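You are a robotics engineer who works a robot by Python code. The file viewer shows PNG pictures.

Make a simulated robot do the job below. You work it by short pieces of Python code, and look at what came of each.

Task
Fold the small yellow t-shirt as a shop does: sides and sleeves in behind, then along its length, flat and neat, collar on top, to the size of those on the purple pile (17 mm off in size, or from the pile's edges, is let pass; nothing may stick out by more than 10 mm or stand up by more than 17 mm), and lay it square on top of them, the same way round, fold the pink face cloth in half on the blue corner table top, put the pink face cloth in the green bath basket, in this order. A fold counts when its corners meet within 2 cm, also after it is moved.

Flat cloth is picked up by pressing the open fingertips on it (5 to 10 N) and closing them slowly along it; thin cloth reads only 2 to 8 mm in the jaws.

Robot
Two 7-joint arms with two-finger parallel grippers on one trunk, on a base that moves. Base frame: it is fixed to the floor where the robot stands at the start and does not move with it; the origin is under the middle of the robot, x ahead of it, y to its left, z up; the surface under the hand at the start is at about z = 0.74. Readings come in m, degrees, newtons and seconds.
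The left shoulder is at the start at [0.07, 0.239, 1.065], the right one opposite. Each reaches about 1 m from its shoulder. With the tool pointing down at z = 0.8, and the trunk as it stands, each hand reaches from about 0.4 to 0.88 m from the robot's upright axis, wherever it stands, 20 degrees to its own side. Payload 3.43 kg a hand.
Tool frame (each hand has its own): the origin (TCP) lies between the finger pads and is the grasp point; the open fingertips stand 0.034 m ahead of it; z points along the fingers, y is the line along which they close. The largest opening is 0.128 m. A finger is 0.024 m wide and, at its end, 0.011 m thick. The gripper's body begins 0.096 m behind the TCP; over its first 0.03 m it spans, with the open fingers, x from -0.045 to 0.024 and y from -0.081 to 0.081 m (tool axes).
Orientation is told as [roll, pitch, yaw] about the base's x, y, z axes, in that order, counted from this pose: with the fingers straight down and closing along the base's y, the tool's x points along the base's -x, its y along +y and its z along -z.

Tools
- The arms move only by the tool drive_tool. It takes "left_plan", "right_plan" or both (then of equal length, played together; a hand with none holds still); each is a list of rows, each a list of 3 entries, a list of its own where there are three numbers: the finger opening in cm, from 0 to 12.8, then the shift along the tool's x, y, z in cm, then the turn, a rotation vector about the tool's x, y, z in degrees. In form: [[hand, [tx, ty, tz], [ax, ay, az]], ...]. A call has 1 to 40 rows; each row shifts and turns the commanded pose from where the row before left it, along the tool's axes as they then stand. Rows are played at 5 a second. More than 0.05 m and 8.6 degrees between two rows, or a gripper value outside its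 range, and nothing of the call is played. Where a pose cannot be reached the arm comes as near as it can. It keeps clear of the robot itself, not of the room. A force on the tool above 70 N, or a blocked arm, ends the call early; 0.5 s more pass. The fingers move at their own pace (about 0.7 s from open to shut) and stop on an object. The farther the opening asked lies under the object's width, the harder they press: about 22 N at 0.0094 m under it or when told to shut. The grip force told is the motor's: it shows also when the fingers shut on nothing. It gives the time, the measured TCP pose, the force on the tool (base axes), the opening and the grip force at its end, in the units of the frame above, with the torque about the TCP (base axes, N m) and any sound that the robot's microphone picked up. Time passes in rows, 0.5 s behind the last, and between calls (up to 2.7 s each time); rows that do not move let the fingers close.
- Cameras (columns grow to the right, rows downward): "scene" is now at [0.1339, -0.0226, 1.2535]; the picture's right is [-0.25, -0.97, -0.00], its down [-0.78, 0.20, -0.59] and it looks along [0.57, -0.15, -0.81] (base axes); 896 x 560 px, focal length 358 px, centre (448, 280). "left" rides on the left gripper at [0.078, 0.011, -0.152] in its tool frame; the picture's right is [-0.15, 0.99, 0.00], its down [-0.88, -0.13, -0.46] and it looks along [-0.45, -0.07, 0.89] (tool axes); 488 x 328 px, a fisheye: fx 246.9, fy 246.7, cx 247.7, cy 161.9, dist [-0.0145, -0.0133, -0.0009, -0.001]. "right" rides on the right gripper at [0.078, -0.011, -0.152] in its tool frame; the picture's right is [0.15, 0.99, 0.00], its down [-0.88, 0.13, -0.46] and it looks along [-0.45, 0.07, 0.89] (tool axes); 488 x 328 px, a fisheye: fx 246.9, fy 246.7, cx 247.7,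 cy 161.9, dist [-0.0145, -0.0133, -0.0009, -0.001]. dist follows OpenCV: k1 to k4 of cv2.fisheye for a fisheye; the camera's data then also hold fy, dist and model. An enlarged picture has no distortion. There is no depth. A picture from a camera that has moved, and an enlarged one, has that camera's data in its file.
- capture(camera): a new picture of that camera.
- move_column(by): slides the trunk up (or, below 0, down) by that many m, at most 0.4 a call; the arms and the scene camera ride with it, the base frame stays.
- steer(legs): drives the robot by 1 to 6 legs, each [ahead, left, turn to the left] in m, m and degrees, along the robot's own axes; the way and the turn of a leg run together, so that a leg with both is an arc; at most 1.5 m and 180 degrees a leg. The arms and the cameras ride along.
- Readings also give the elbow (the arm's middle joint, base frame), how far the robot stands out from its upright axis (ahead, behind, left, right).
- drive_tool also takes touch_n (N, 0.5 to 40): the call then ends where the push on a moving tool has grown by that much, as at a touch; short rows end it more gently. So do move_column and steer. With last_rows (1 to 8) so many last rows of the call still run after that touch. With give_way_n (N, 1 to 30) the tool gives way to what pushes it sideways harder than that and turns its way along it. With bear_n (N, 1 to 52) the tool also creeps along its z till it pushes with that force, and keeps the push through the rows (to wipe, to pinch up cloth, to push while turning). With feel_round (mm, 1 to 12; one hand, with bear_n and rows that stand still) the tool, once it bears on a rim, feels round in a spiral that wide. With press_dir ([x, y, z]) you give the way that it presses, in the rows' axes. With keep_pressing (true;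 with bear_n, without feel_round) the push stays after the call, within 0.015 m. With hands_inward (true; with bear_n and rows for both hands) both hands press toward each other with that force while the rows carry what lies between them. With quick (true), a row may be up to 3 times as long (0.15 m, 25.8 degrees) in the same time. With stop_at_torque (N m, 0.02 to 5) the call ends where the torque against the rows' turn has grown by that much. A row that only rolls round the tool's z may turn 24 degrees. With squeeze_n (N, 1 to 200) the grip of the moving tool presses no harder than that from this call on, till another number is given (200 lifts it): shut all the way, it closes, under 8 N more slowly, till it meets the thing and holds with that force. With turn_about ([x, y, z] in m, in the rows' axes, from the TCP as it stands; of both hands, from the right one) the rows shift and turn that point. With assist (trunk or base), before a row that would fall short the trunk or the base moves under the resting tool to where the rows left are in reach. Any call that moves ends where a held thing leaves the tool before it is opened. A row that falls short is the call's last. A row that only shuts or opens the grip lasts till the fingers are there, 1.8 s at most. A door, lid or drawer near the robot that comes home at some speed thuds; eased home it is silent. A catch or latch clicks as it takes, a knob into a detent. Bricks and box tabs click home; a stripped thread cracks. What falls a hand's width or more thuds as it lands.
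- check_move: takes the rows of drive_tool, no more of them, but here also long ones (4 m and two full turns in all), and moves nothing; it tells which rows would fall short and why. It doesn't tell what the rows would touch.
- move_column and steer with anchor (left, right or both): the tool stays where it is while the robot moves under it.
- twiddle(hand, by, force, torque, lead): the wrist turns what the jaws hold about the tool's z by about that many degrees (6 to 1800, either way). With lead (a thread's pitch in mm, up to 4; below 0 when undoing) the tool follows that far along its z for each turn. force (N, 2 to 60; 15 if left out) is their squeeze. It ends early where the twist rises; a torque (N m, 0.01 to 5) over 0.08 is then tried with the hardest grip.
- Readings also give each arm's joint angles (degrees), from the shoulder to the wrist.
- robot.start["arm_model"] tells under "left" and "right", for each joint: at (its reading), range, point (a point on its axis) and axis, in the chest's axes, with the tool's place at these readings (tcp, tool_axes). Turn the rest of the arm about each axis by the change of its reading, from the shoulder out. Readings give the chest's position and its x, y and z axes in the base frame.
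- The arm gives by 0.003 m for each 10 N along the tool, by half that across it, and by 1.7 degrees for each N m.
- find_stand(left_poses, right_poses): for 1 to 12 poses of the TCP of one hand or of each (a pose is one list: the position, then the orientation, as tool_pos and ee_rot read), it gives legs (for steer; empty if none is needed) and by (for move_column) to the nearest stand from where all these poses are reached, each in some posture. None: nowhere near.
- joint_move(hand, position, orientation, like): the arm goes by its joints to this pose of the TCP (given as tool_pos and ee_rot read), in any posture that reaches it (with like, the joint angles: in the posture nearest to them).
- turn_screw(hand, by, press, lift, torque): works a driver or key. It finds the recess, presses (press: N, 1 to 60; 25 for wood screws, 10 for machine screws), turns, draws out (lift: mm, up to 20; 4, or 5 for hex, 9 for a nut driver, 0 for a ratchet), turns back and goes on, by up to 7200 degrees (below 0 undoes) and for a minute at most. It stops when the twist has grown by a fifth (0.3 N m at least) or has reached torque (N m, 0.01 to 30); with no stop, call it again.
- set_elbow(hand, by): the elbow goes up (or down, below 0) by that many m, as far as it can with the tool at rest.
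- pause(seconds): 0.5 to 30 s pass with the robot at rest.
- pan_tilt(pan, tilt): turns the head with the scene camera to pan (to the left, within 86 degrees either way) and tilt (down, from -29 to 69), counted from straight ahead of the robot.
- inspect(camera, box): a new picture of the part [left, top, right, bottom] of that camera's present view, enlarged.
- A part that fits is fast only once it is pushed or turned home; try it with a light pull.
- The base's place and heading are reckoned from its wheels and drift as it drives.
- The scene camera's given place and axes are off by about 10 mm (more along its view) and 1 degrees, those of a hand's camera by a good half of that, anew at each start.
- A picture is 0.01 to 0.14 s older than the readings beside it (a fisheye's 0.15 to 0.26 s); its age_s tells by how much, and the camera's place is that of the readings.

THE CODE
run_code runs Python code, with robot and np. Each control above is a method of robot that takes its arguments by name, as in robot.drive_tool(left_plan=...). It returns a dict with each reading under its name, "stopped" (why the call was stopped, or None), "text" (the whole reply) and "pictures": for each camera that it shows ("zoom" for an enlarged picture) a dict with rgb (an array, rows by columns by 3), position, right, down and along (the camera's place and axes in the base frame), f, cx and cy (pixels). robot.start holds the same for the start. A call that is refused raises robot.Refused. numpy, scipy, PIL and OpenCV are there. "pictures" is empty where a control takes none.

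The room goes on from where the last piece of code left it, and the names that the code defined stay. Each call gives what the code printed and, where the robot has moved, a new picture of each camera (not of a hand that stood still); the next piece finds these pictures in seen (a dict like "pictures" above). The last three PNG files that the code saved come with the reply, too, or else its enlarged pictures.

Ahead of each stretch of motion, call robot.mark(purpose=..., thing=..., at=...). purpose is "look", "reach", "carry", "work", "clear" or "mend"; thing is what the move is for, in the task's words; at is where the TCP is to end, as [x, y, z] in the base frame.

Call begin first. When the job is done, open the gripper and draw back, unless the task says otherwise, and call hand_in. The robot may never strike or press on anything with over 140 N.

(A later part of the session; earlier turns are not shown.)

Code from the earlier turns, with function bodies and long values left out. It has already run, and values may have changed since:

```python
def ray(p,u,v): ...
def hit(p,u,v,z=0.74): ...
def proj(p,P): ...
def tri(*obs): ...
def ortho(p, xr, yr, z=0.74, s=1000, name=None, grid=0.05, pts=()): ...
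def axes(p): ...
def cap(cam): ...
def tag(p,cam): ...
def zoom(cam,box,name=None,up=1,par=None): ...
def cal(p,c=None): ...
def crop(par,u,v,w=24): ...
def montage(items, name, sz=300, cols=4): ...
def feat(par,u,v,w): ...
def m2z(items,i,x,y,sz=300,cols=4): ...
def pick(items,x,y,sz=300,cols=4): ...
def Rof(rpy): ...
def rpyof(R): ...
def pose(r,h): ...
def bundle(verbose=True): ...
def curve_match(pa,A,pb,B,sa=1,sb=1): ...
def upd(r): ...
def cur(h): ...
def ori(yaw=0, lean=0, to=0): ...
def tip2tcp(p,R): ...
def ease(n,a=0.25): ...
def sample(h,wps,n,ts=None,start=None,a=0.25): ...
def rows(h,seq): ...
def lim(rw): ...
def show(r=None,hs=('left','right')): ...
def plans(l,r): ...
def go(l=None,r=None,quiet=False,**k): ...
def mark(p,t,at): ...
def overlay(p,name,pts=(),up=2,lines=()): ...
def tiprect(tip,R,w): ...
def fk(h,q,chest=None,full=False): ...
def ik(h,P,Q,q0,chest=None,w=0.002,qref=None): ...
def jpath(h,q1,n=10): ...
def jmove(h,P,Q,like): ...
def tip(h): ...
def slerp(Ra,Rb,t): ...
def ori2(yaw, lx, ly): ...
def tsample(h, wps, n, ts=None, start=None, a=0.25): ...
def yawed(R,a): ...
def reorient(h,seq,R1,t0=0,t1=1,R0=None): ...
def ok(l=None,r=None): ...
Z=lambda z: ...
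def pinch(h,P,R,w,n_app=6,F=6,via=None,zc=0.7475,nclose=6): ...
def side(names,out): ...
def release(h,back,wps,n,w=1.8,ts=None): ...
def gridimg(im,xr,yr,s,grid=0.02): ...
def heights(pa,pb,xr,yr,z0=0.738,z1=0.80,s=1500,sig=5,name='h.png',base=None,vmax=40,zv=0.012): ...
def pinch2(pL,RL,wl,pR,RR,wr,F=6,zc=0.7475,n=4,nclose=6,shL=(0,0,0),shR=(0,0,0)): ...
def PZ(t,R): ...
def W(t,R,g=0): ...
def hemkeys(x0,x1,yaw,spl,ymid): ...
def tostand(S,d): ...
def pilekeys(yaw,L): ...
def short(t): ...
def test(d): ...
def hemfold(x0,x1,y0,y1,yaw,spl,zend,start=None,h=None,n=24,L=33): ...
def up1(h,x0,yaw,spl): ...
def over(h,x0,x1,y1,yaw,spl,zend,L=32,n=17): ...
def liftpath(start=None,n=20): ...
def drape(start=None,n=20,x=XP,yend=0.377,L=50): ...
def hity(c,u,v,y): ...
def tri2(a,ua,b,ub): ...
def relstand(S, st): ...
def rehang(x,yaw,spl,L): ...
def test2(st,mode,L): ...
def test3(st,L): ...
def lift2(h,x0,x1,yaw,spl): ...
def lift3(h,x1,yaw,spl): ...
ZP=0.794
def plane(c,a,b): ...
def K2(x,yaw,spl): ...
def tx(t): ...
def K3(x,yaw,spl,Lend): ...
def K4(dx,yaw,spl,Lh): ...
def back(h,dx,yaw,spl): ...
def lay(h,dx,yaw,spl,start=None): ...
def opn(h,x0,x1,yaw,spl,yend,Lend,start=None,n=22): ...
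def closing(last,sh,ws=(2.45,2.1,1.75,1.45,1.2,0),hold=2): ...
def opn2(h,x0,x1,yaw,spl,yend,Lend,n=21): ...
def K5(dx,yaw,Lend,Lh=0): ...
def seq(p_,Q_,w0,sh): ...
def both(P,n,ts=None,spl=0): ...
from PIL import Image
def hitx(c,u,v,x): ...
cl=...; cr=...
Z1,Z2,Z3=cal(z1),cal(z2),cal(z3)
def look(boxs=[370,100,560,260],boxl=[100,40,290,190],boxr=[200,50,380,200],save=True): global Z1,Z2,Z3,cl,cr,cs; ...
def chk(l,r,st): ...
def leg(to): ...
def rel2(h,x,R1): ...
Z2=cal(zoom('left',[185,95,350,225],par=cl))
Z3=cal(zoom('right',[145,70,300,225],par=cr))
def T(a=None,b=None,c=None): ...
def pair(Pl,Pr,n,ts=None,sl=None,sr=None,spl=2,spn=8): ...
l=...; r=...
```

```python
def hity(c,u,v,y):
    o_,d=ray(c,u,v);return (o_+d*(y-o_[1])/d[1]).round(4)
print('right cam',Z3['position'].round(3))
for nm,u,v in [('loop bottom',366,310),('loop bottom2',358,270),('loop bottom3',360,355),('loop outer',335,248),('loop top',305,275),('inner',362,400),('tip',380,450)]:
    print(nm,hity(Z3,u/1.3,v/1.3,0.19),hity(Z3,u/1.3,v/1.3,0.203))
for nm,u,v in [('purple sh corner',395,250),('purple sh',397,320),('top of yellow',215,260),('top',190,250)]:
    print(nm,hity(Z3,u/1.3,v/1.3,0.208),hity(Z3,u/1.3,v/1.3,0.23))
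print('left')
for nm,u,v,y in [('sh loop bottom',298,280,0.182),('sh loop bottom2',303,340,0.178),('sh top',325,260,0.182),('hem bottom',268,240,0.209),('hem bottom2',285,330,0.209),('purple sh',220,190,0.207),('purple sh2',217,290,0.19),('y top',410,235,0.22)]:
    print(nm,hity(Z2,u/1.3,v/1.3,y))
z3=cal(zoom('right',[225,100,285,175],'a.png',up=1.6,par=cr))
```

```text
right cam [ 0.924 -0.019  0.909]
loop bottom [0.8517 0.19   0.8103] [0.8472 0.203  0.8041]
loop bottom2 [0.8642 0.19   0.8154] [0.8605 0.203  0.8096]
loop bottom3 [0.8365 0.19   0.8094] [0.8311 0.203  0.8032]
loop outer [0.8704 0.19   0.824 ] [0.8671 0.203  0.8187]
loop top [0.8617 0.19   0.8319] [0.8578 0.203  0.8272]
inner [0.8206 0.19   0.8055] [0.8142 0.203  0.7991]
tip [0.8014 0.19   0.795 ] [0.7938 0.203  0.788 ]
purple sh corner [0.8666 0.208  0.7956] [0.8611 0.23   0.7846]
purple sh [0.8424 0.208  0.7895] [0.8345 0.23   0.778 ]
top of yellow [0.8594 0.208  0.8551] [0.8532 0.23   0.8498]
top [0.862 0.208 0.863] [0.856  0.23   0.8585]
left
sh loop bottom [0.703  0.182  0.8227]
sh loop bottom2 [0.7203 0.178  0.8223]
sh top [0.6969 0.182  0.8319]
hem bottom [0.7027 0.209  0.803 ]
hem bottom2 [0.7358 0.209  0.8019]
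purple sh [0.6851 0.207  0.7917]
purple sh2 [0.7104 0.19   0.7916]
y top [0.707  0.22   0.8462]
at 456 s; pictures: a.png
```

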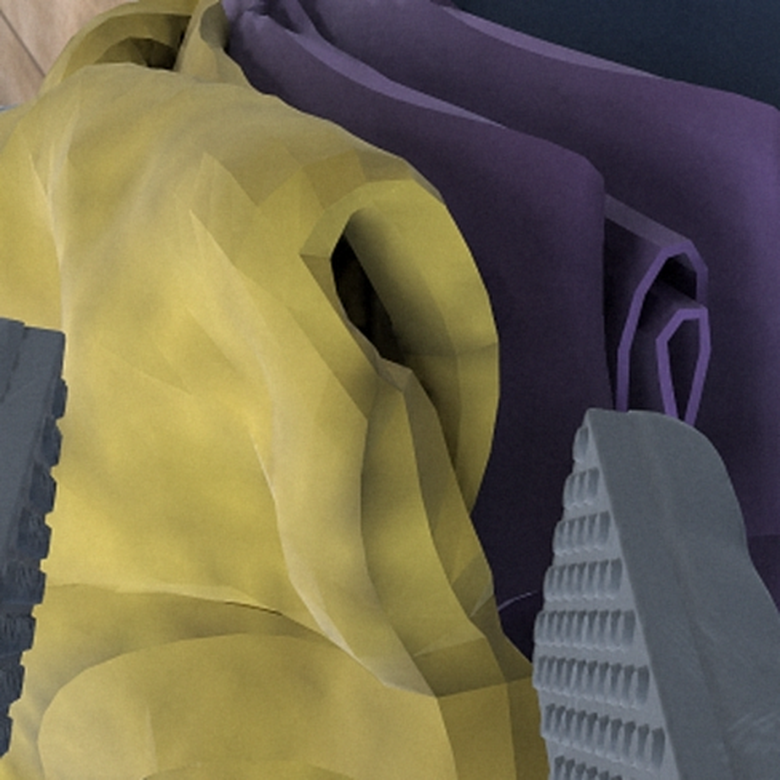

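```python
l,r=pair([(0.707,0.178,0.834,72,4.6),(0.712,0.211,0.834,72,4.6)],[(0.849,0.186,0.828,72,4.6),(0.850,0.220,0.827,72,4.6)],7)
l+=closing(l[-1],[0,0,0.003],ws=(3.6,2.6,1.8,1.2,0),hold=2);r+=closing(r[-1],[0,0,0.008],ws=(3.6,2.6,1.8,1.2,0),hold=2)
if ok(l,r):
    mark('mend','small yellow t-shirt',l[-1][0])
    o=go(l,r)
    look(boxs=[265,115,405,225],boxl=[150,60,330,220],boxr=[160,60,340,220])
```

```text
{'left_plan': (np.float64(0.94), np.float64(0.15)), 'right_plan': (np.float64(1.06), np.float64(0.16))} every row is in reach
left [0.7071, 0.1795, 0.8479] [72.2, -2.4, -7.9] w 0.005 g 5.1 F [2.4, 0.9, 0.6] q [104.8, -18.3, -136.1, 80.4, -98.3, 108.5, -115.3]
right [0.8484, 0.1883, 0.8453] [-72.0, 0.6, 178.2] w 0.0047 g 5.8 F [4.2, 2.4, 1.4] q [72.3, 30.4, -81.6, 77.0, -48.9, 25.7, 28.9]
t 458.9 chest [0.1169, -0.0743, 1.0674]
at 459 s; pictures: scene, right, left, a.png, b.png, c.png
```

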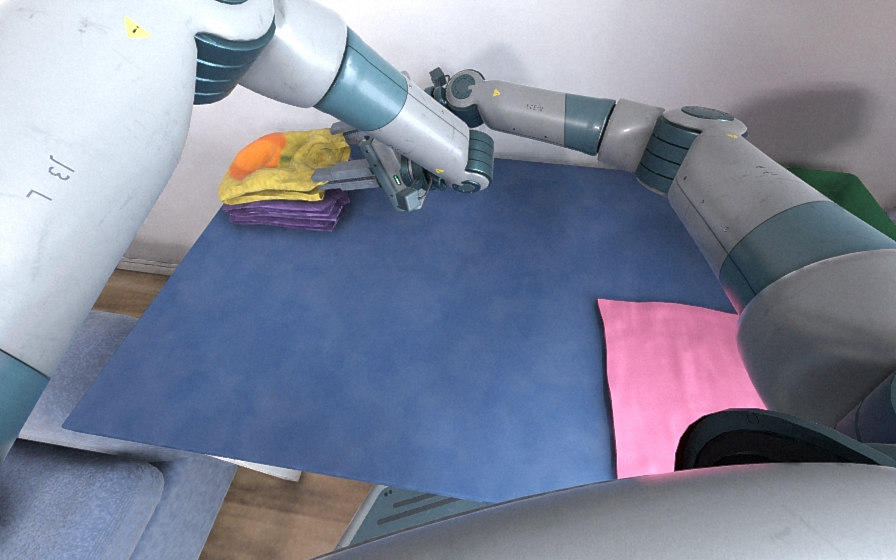

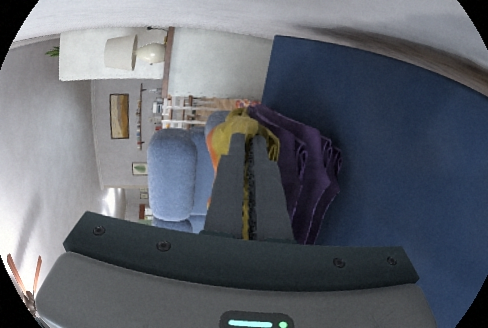

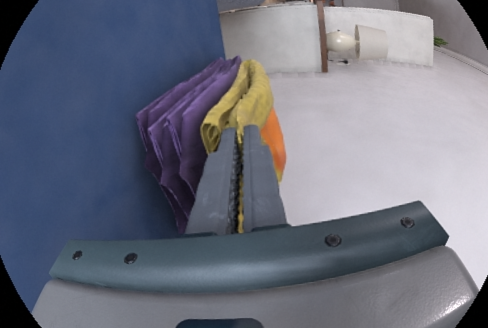

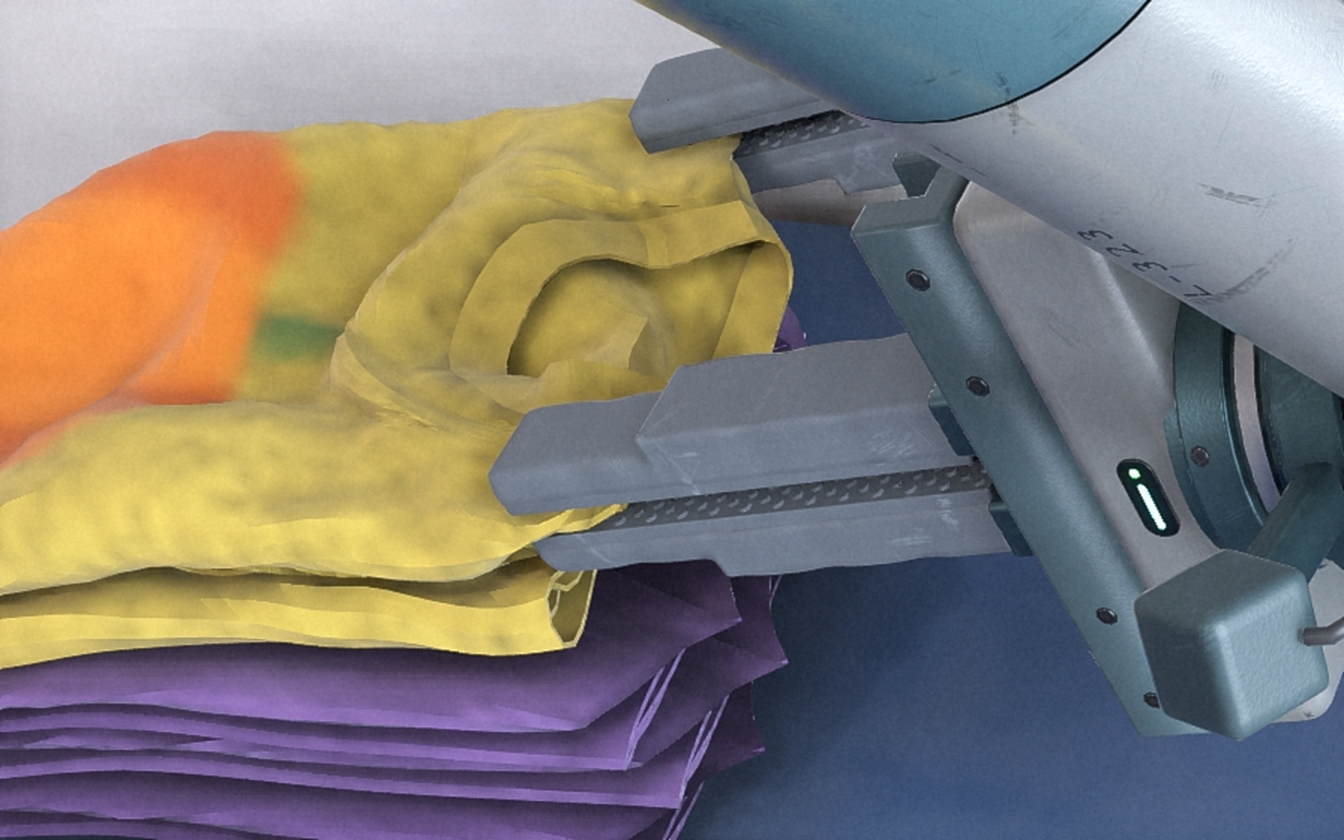

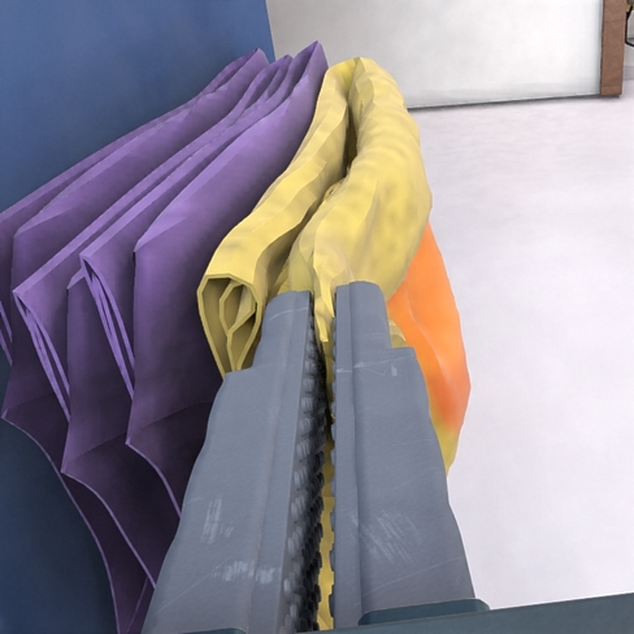

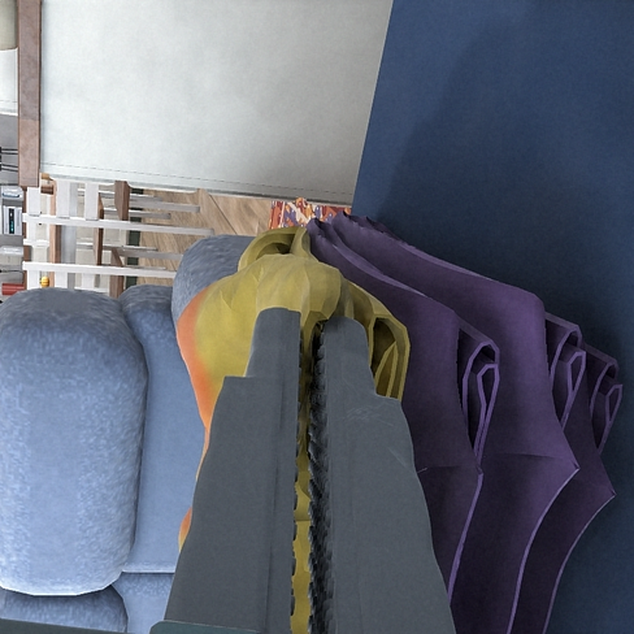

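```python
print(tip('left'),tip('right'))
A=[(0.232,0.885,62),(0.278,0.935,48),(0.345,0.962,33),(0.30,0.947,43),(0.263,0.911,55),(0.239,0.868,66),(0.229,0.838,72)]
xs=[0.709,0.705,0.703,0.702,0.702,0.702,0.702]
l,r=pair([(x,y,z,a,0) for x,(y,z,a) in zip(xs,A)],[(0.850,y+0.005,z-0.001,a,0) for (y,z,a) in A],26,ts=[0.13,0.29,0.48,0.62,0.75,0.88,1])
if ok(l,r):
    mark('mend','small yellow t-shirt',l[-1][0])
    o=go(l,r)
    look(boxs=[205,95,395,255],boxl=[150,40,330,220],boxr=[160,60,340,220])
```

```text
[0.712  0.2115 0.8375] [0.8495 0.2206 0.8348]
{'left_plan': (np.float64(2.5), np.float64(4.33)), 'right_plan': (np.float64(2.5), np.float64(4.33))} every row is in reach
left [0.697, 0.1968, 0.849] [72.0, -2.4, -7.8] w 0.005 g 4.4 F [2.6, 0.9, 1.2] q [105.7, -15.9, -136.1, 84.4, -98.5, 108.1, -113.3]
right [0.8493, 0.2017, 0.8472] [-71.9, 0.4, 177.9] w 0.0047 g 6.0 F [3.8, 2.8, 2.0] q [73.3, 28.9, -82.8, 75.7, -48.5, 24.9, 29.5]
t 464.4 chest [0.1171, -0.0743, 1.0676]
at 465 s; pictures: scene, right, left, a.png, b.png, c.png
```

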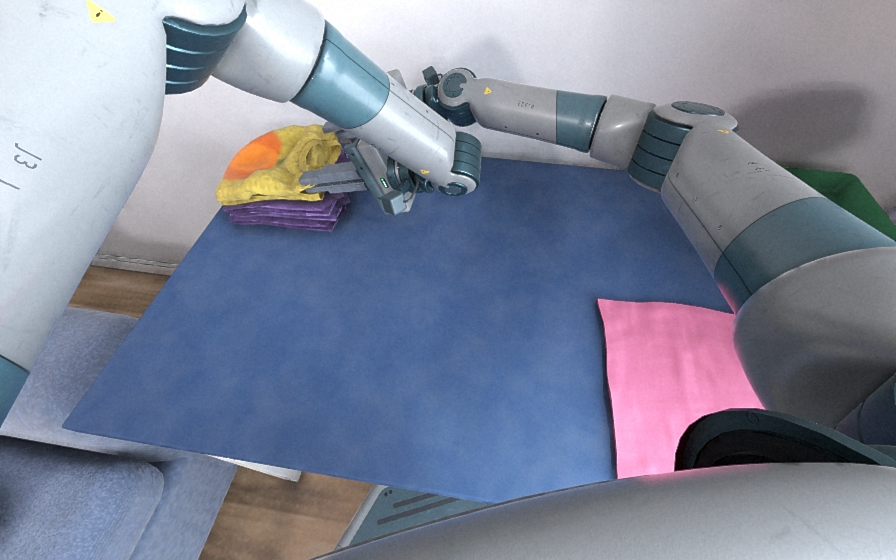

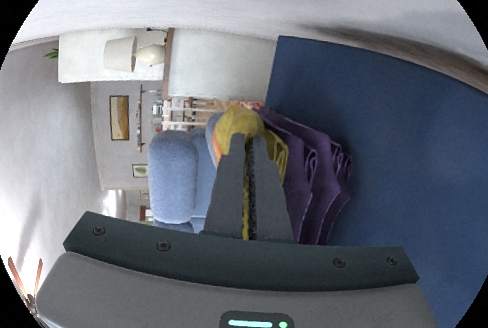

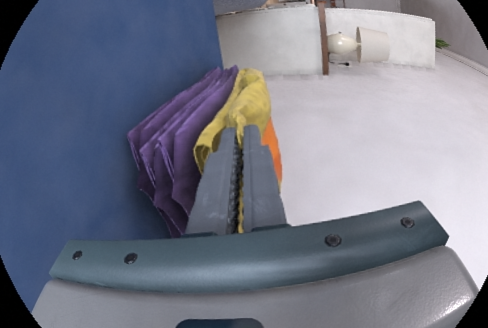

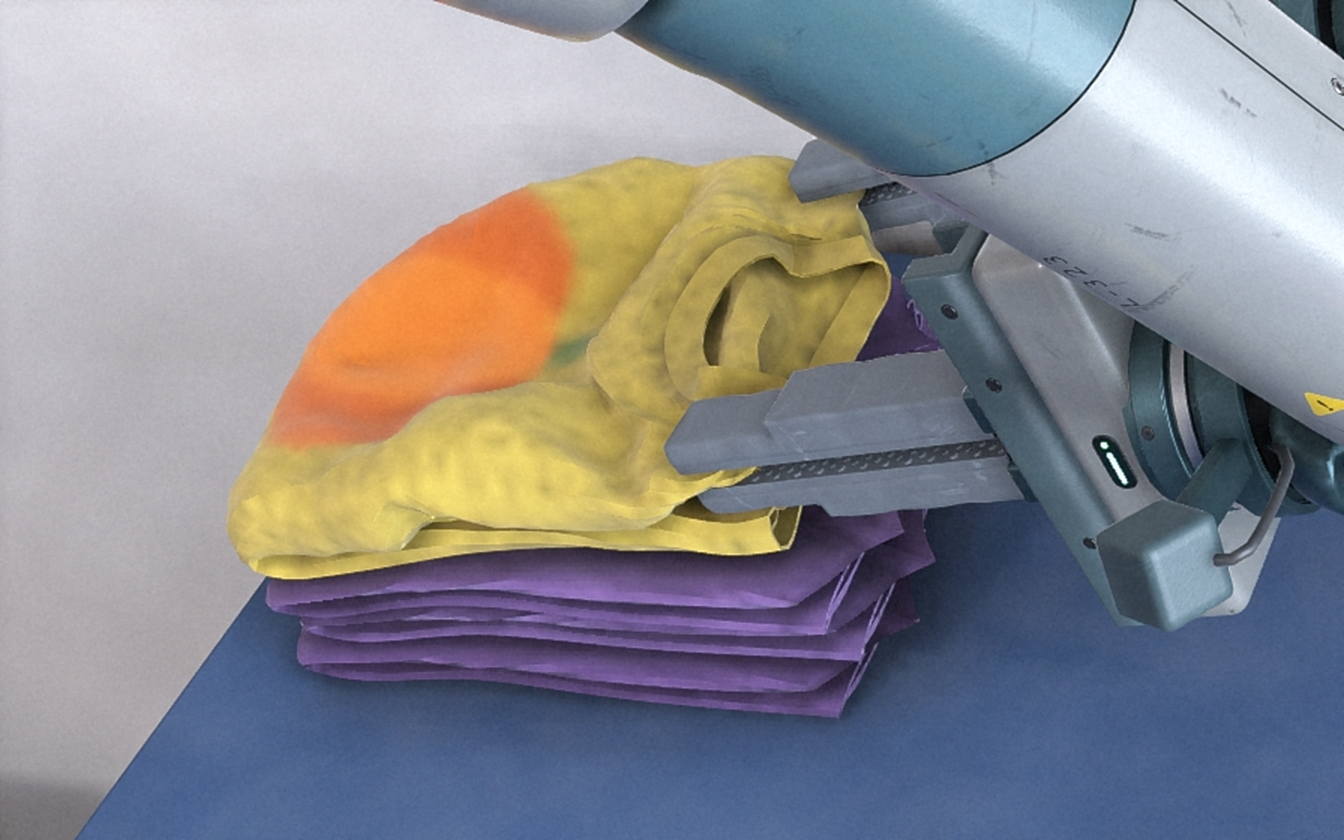

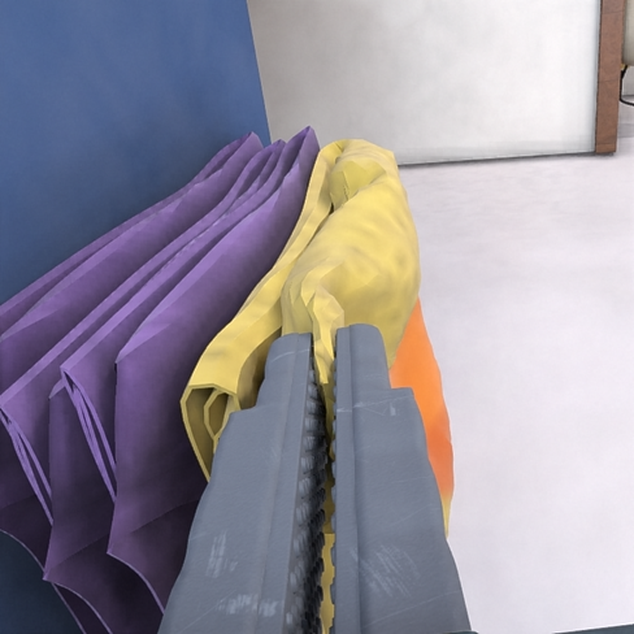

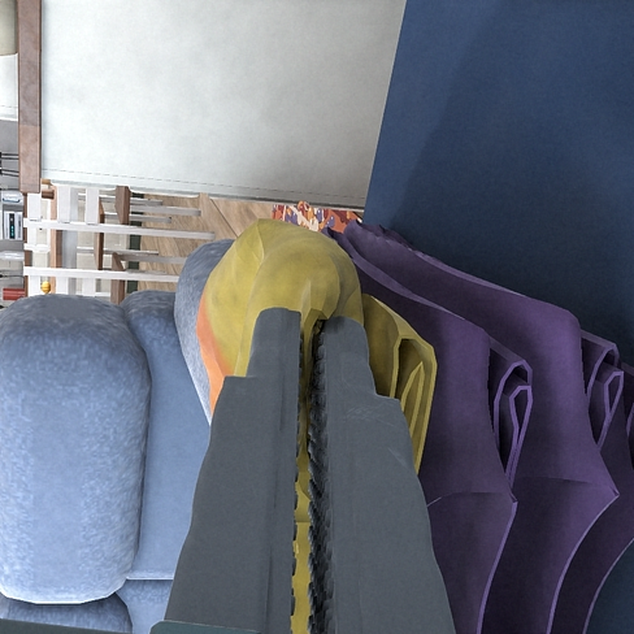

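```python
def opn(h,w=2.0,dz=0.005):
    p,R=cur(h)
    return [(p+[0,0,dz*0.5],R,1.2),(p+[0,-0.001,dz],R,w),(p+[0,-0.003,dz],R,w)]
sl=opn('left');sr=opn('right')
l=sl+tsample('left',[([0.698,0.178,0.85],ori2(0,8,72),2.0),([0.71,0.17,0.895],ori2(0,8,48),2.4),([0.765,0.24,0.925],ori2(0,10,20),3.2),([0.835,0.31,0.915],ori2(0,13,0),4.0)],22,ts=[0.22,0.48,0.76,1],start=sl[-1])
r=sr+tsample('right',[([0.849,0.183,0.848],ori2(-180,2,72),2.0),([0.845,0.13,0.885],ori2(-180,2,55),2.0),([0.835,0.07,0.925],ori2(-180,2,40),2.0),([0.83,0.05,0.94],ori2(-180,2,32),2.0)],22,ts=[0.22,0.48,0.76,1],start=sr[-1])
if ok(l,r):
    mark('clear','small yellow t-shirt',l[-1][0])
    o=go(l,r)
    look(boxs=[205,95,395,255],boxl=[110,0,390,200],boxr=[130,40,310,220])
```

```text
{'left_plan': (np.float64(2.55), np.float64(5.56)), 'right_plan': (np.float64(1.63), np.float64(3.63))} every row is in reach
left [0.8268, 0.3108, 0.948] [0.1, -13.0, 0.3] w 0.039 g 0.1 F [-0.4, -1.1, 0.7] q [104.3, 17.8, -100.6, 60.9, -80.5, 79.1, -157.1]
right [0.8283, 0.0321, 0.9693] [-31.9, 2.0, 179.2] w 0.0198 g 0.0 F [2.1, 1.6, 0.5] q [112.2, 38.4, -109.7, 89.3, -60.7, 54.9, 62.8]
t 470.5 chest [0.1168, -0.0734, 1.0684]
at 470 s; pictures: scene, right, left, a.png, b.png, c.png
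```

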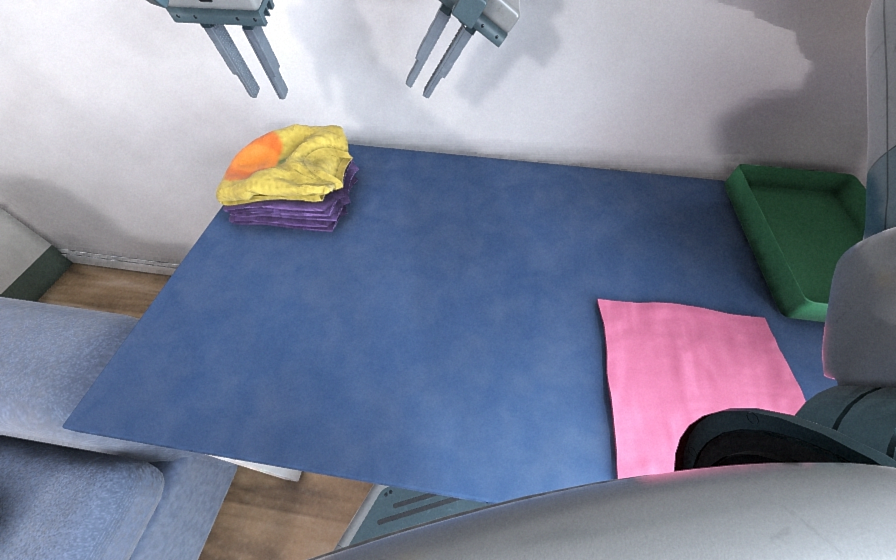

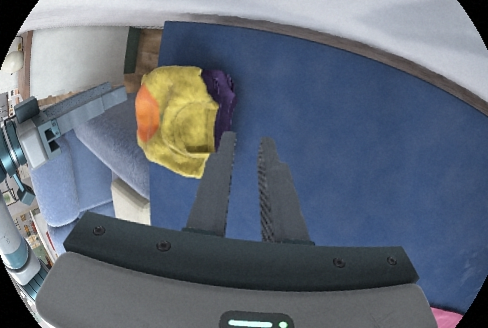

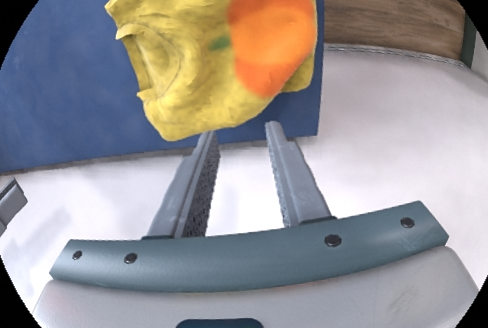

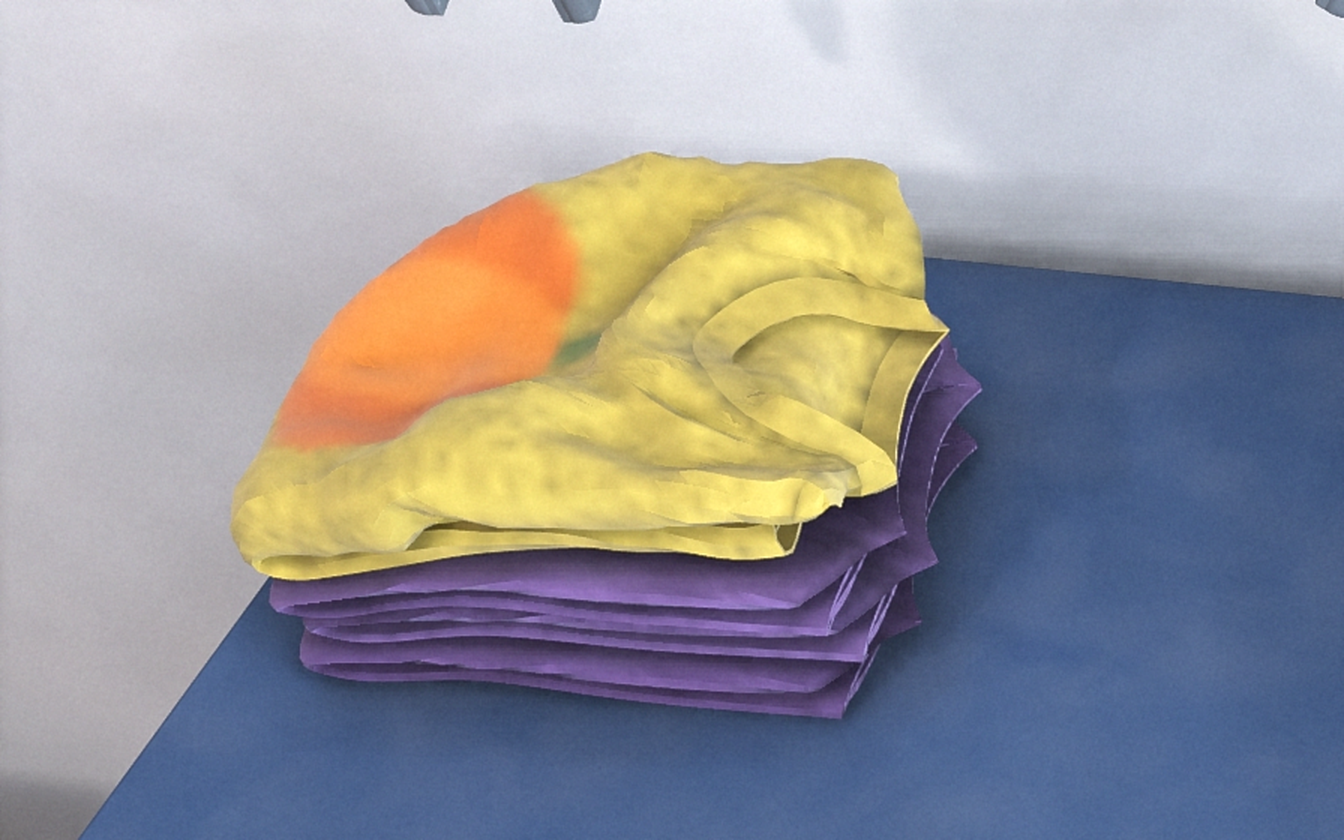

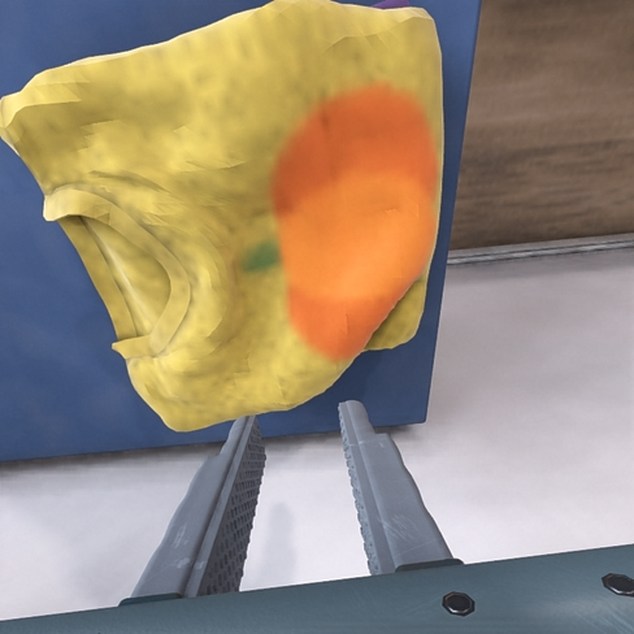

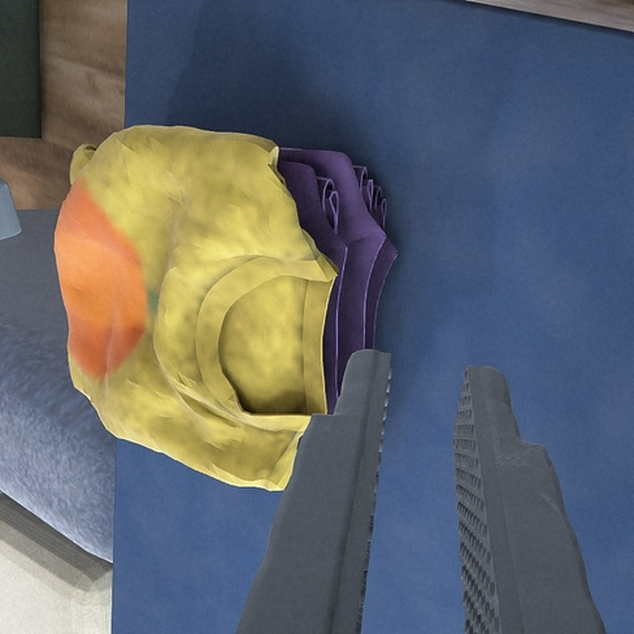

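```python
Z2w=cal(zoom('left',[80,-40,350,180],par=cl))
H,cf=heights(Z1,Z2w,(0.66,0.90),(0.15,0.44),0.77,0.88,name='a.png',base=ZP,vmax=70,zv=0.03)
H2,cf2=heights(Z3,Z2w,(0.66,0.90),(0.15,0.44),0.77,0.88,name='b.png',base=ZP,vmax=70,zv=0.01)
Image.fromarray(Z2w['rgb']).resize((976,976),Image.LANCZOS).save('c.png');print(Z2w['position'],Z3['position'],Z1['position'])
```

```text
Traceback (most recent call last):
  File "code200", line 2, in <module>
    Z2w=cal(zoom('left',[80,-40,350,180],par=cl))
            ~~~~^^^^^^^^^^^^^^^^^^^^^^^^^^^^^^^^
  File "code4", line 10, in zoom
    p=dict(robot.inspect(camera=cam,box=[int(round(b)) for b in box])['pictures']['zoom']);p['cam']=cam;p['R0']=par['R0']
           ~~~~~~~~~~~~~^^^^^^^^^^^^^^^^^^^^^^^^^^^^^^^^^^^^^^^^^^^^^
Refused: -40 is not a number from 0 to 328
at 470 s; pictures: none, as the robot has not moved
```

```python
Z2w=cal(zoom('left',[90,0,340,150],par=cl))
H,cf=heights(Z1,Z2w,(0.66,0.90),(0.15,0.44),0.77,0.88,name='a.png',base=ZP,vmax=70,zv=0.03)
H2,cf2=heights(Z3,Z2w,(0.66,0.90),(0.15,0.44),0.77,0.88,name='b.png',base=ZP,vmax=70,zv=0.01)
Image.fromarray(Z2w['rgb']).resize((976,976),Image.LANCZOS).save('c.png');print(Z2w['position'],Z3['position'],Z1['position'])
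```

```text
[0.7229 0.3237 1.0763] [ 0.906  -0.0417  1.1105] [ 0.2445 -0.0496  1.2407]
at 470 s; pictures: a.png, b.png, c.png
```

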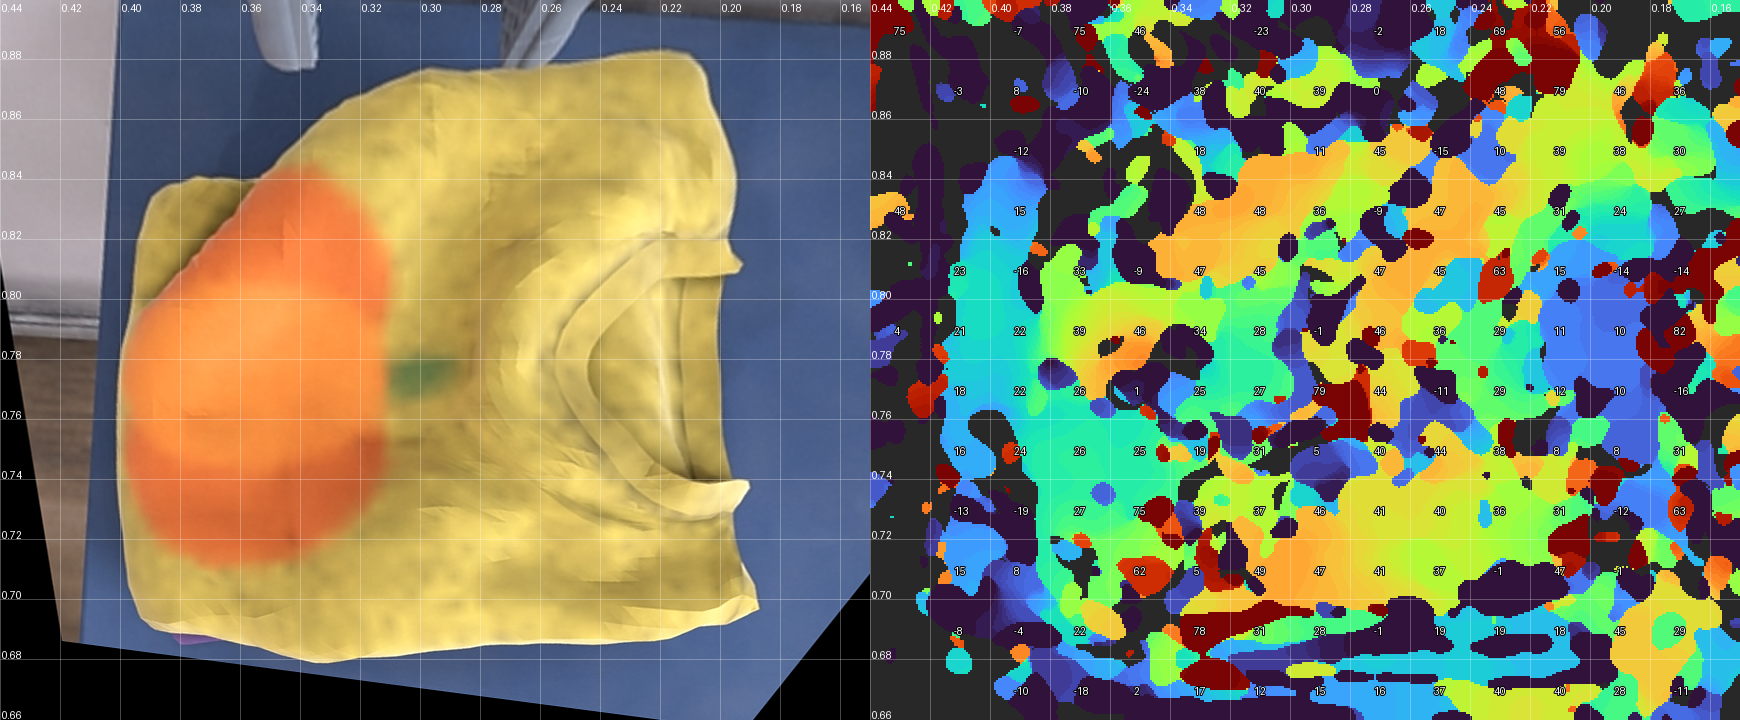

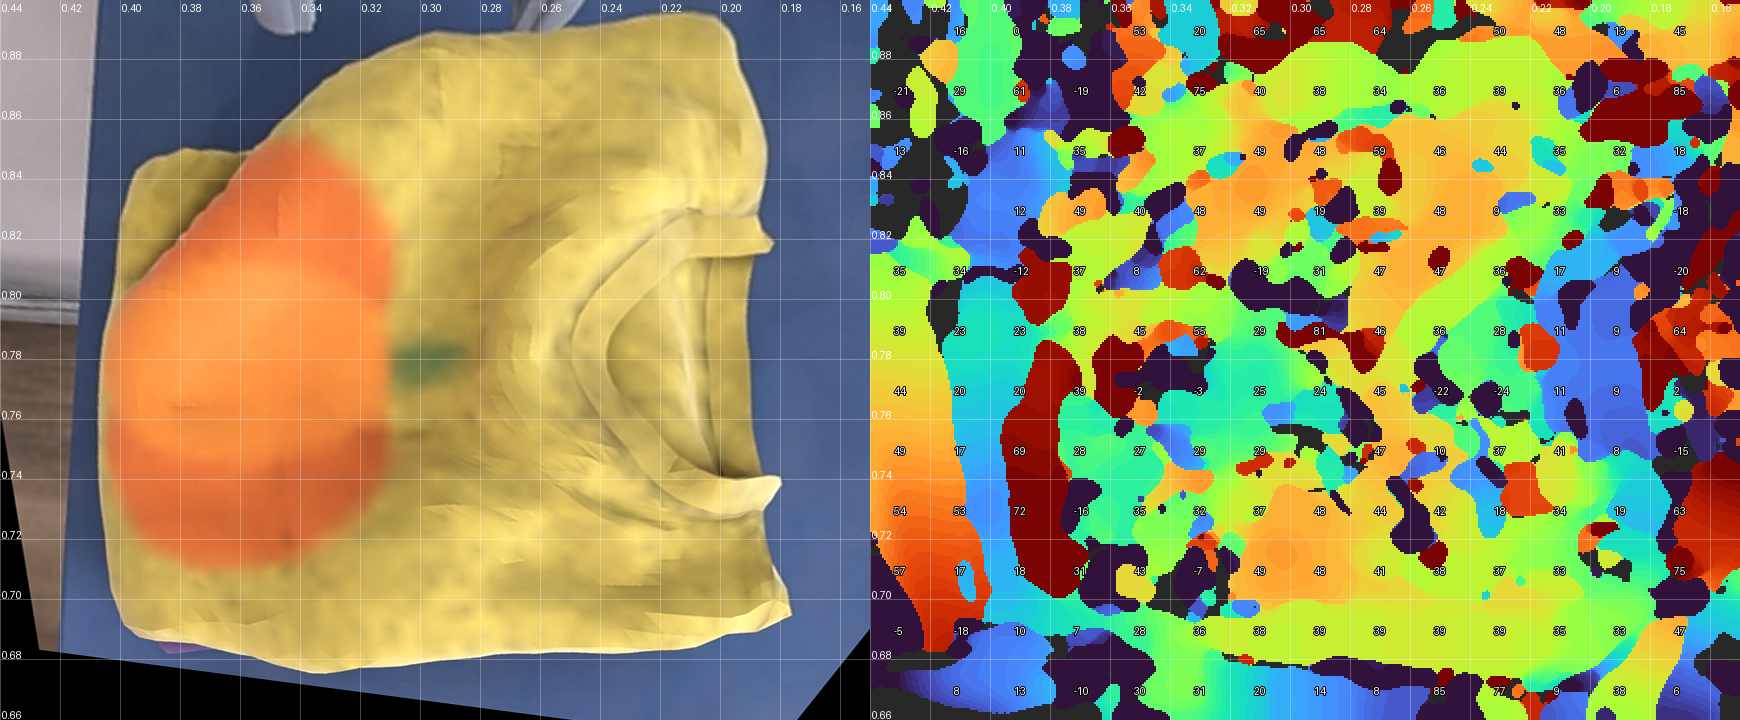

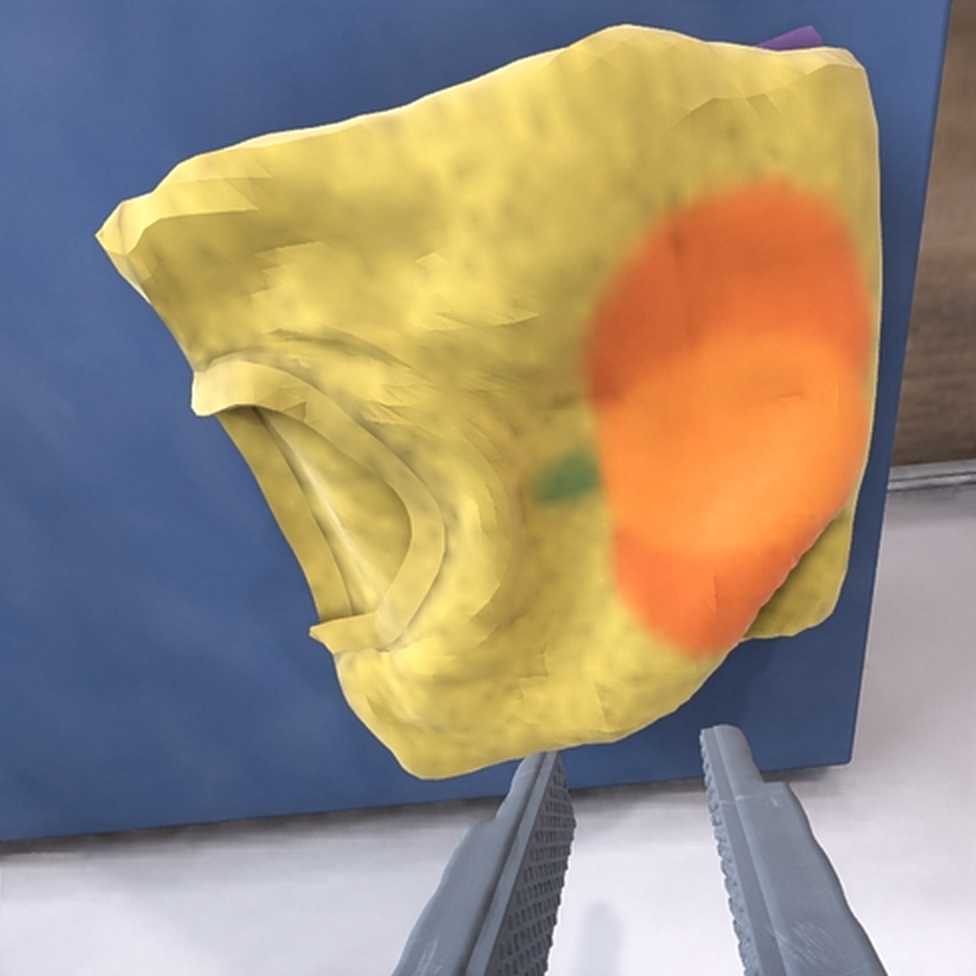

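```python
Z3=cal(zoom('right',[130,50,250,190],par=cr))
xr,yr=(0.66,0.92),(0.15,0.44)
A=gridimg(ortho(Z3,xr,yr,0.826,3000),xr,yr,3000);B=gridimg(ortho(Z3,xr,yr,0.79,3000),xr,yr,3000)
M=Image.new('RGB',(A.width*2,A.height));M.paste(A,(0,0));M.paste(B,(A.width,0));M.save('a.png')
Image.fromarray(cal(zoom('right',[135,55,245,125],par=cr))['rgb']).resize((976,976),Image.LANCZOS).save('b.png')
print('far sh',tri((Z1,897/1.5,175/1.5),(Z2w,425/2,778/2)))
```

```text
far sh (array([0.8787, 0.2141, 0.8282]), [0.0001, 0.0001])
at 470 s; pictures: a.png, b.png
```

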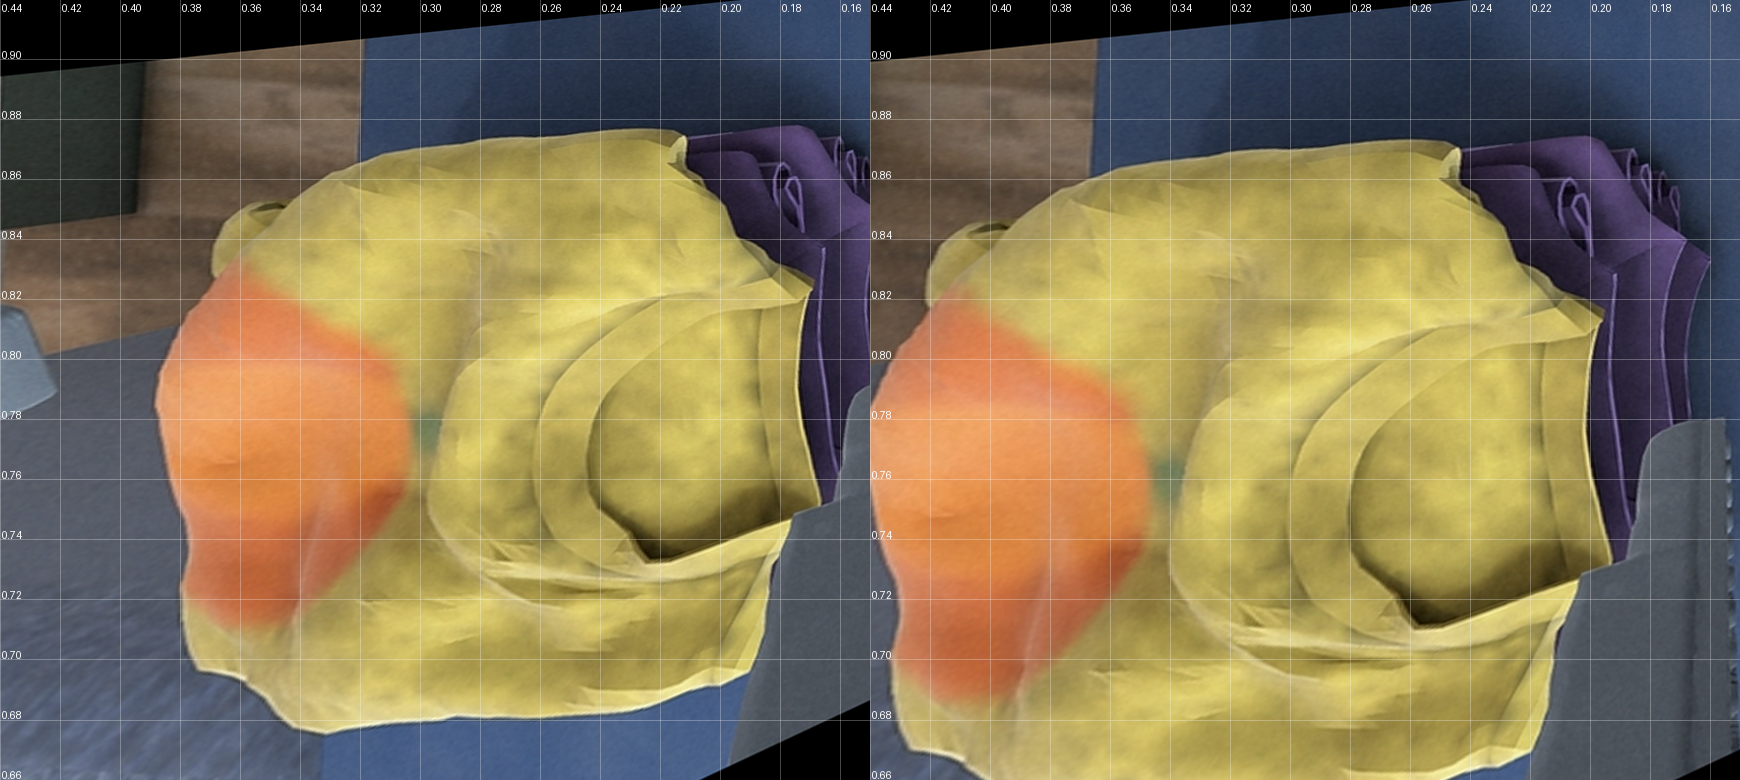

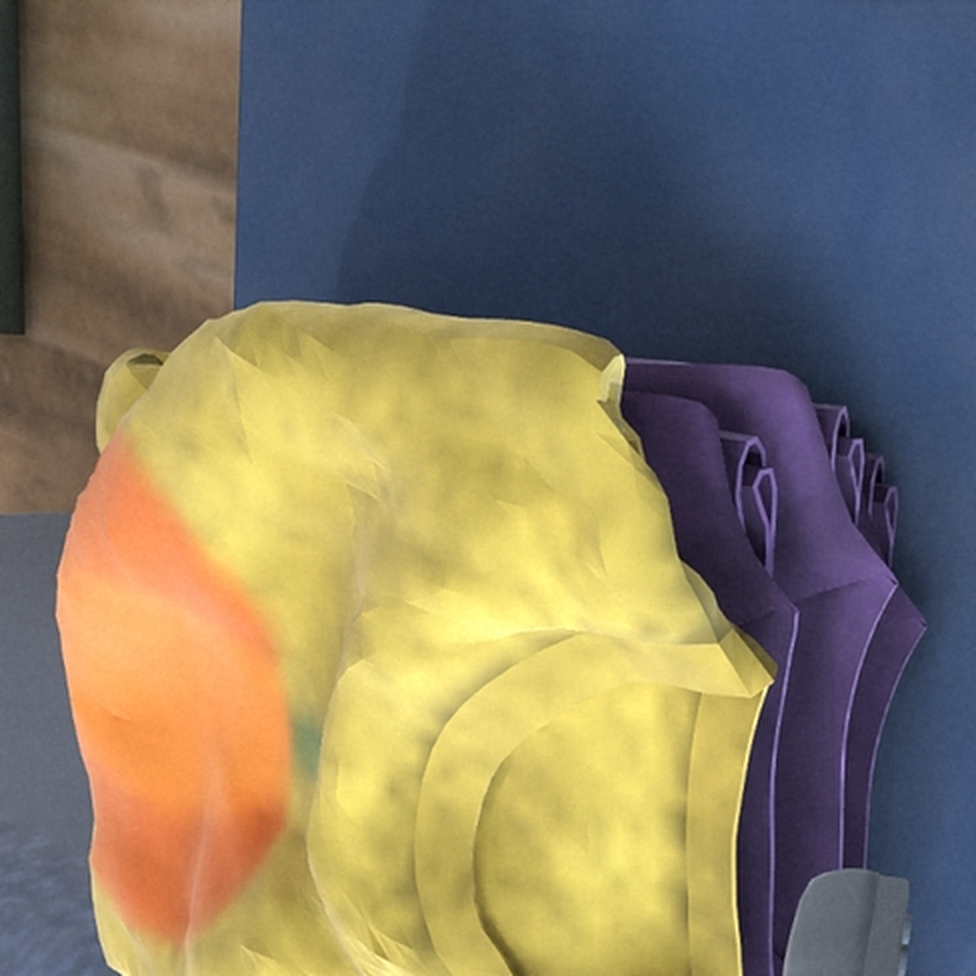

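```python
Rf=ori2(4,17,0)
l=tsample('left',[([0.895,0.275,0.875],Rf,8),([0.903,0.27,0.811],Rf,8),([0.888,0.27,0.809],Rf,8),([0.872,0.27,0.809],Rf,8)],18,ts=[0.3,0.6,0.8,1.0])
l+=[l[-1]]
l+=tsample('left',[([0.893,0.27,0.822],Rf,8),([0.885,0.275,0.875],Rf,8),([0.82,0.29,0.92],ori2(0,13,0),8)],10,start=l[-1])
if ok(l):
    mark('work','small yellow t-shirt',l[17][0])
    o=go(l)
    look(boxs=[205,95,395,255],boxl=[90,0,370,200],boxr=[130,50,250,190])
```

```text
{'left_plan': (np.float64(2.18), np.float64(1.36))} every row is in reach
left [0.8116, 0.2895, 0.9534] [0.0, -13.2, -0.2] w 0.0798 g 0.1 F [0.3, -1.1, 0.7] q [105.6, 18.9, -100.9, 66.9, -80.4, 78.7, -152.7]
t 476.7 chest [0.1168, -0.0734, 1.0677]
at 477 s; pictures: scene, left, a.png, b.png, c.png
```

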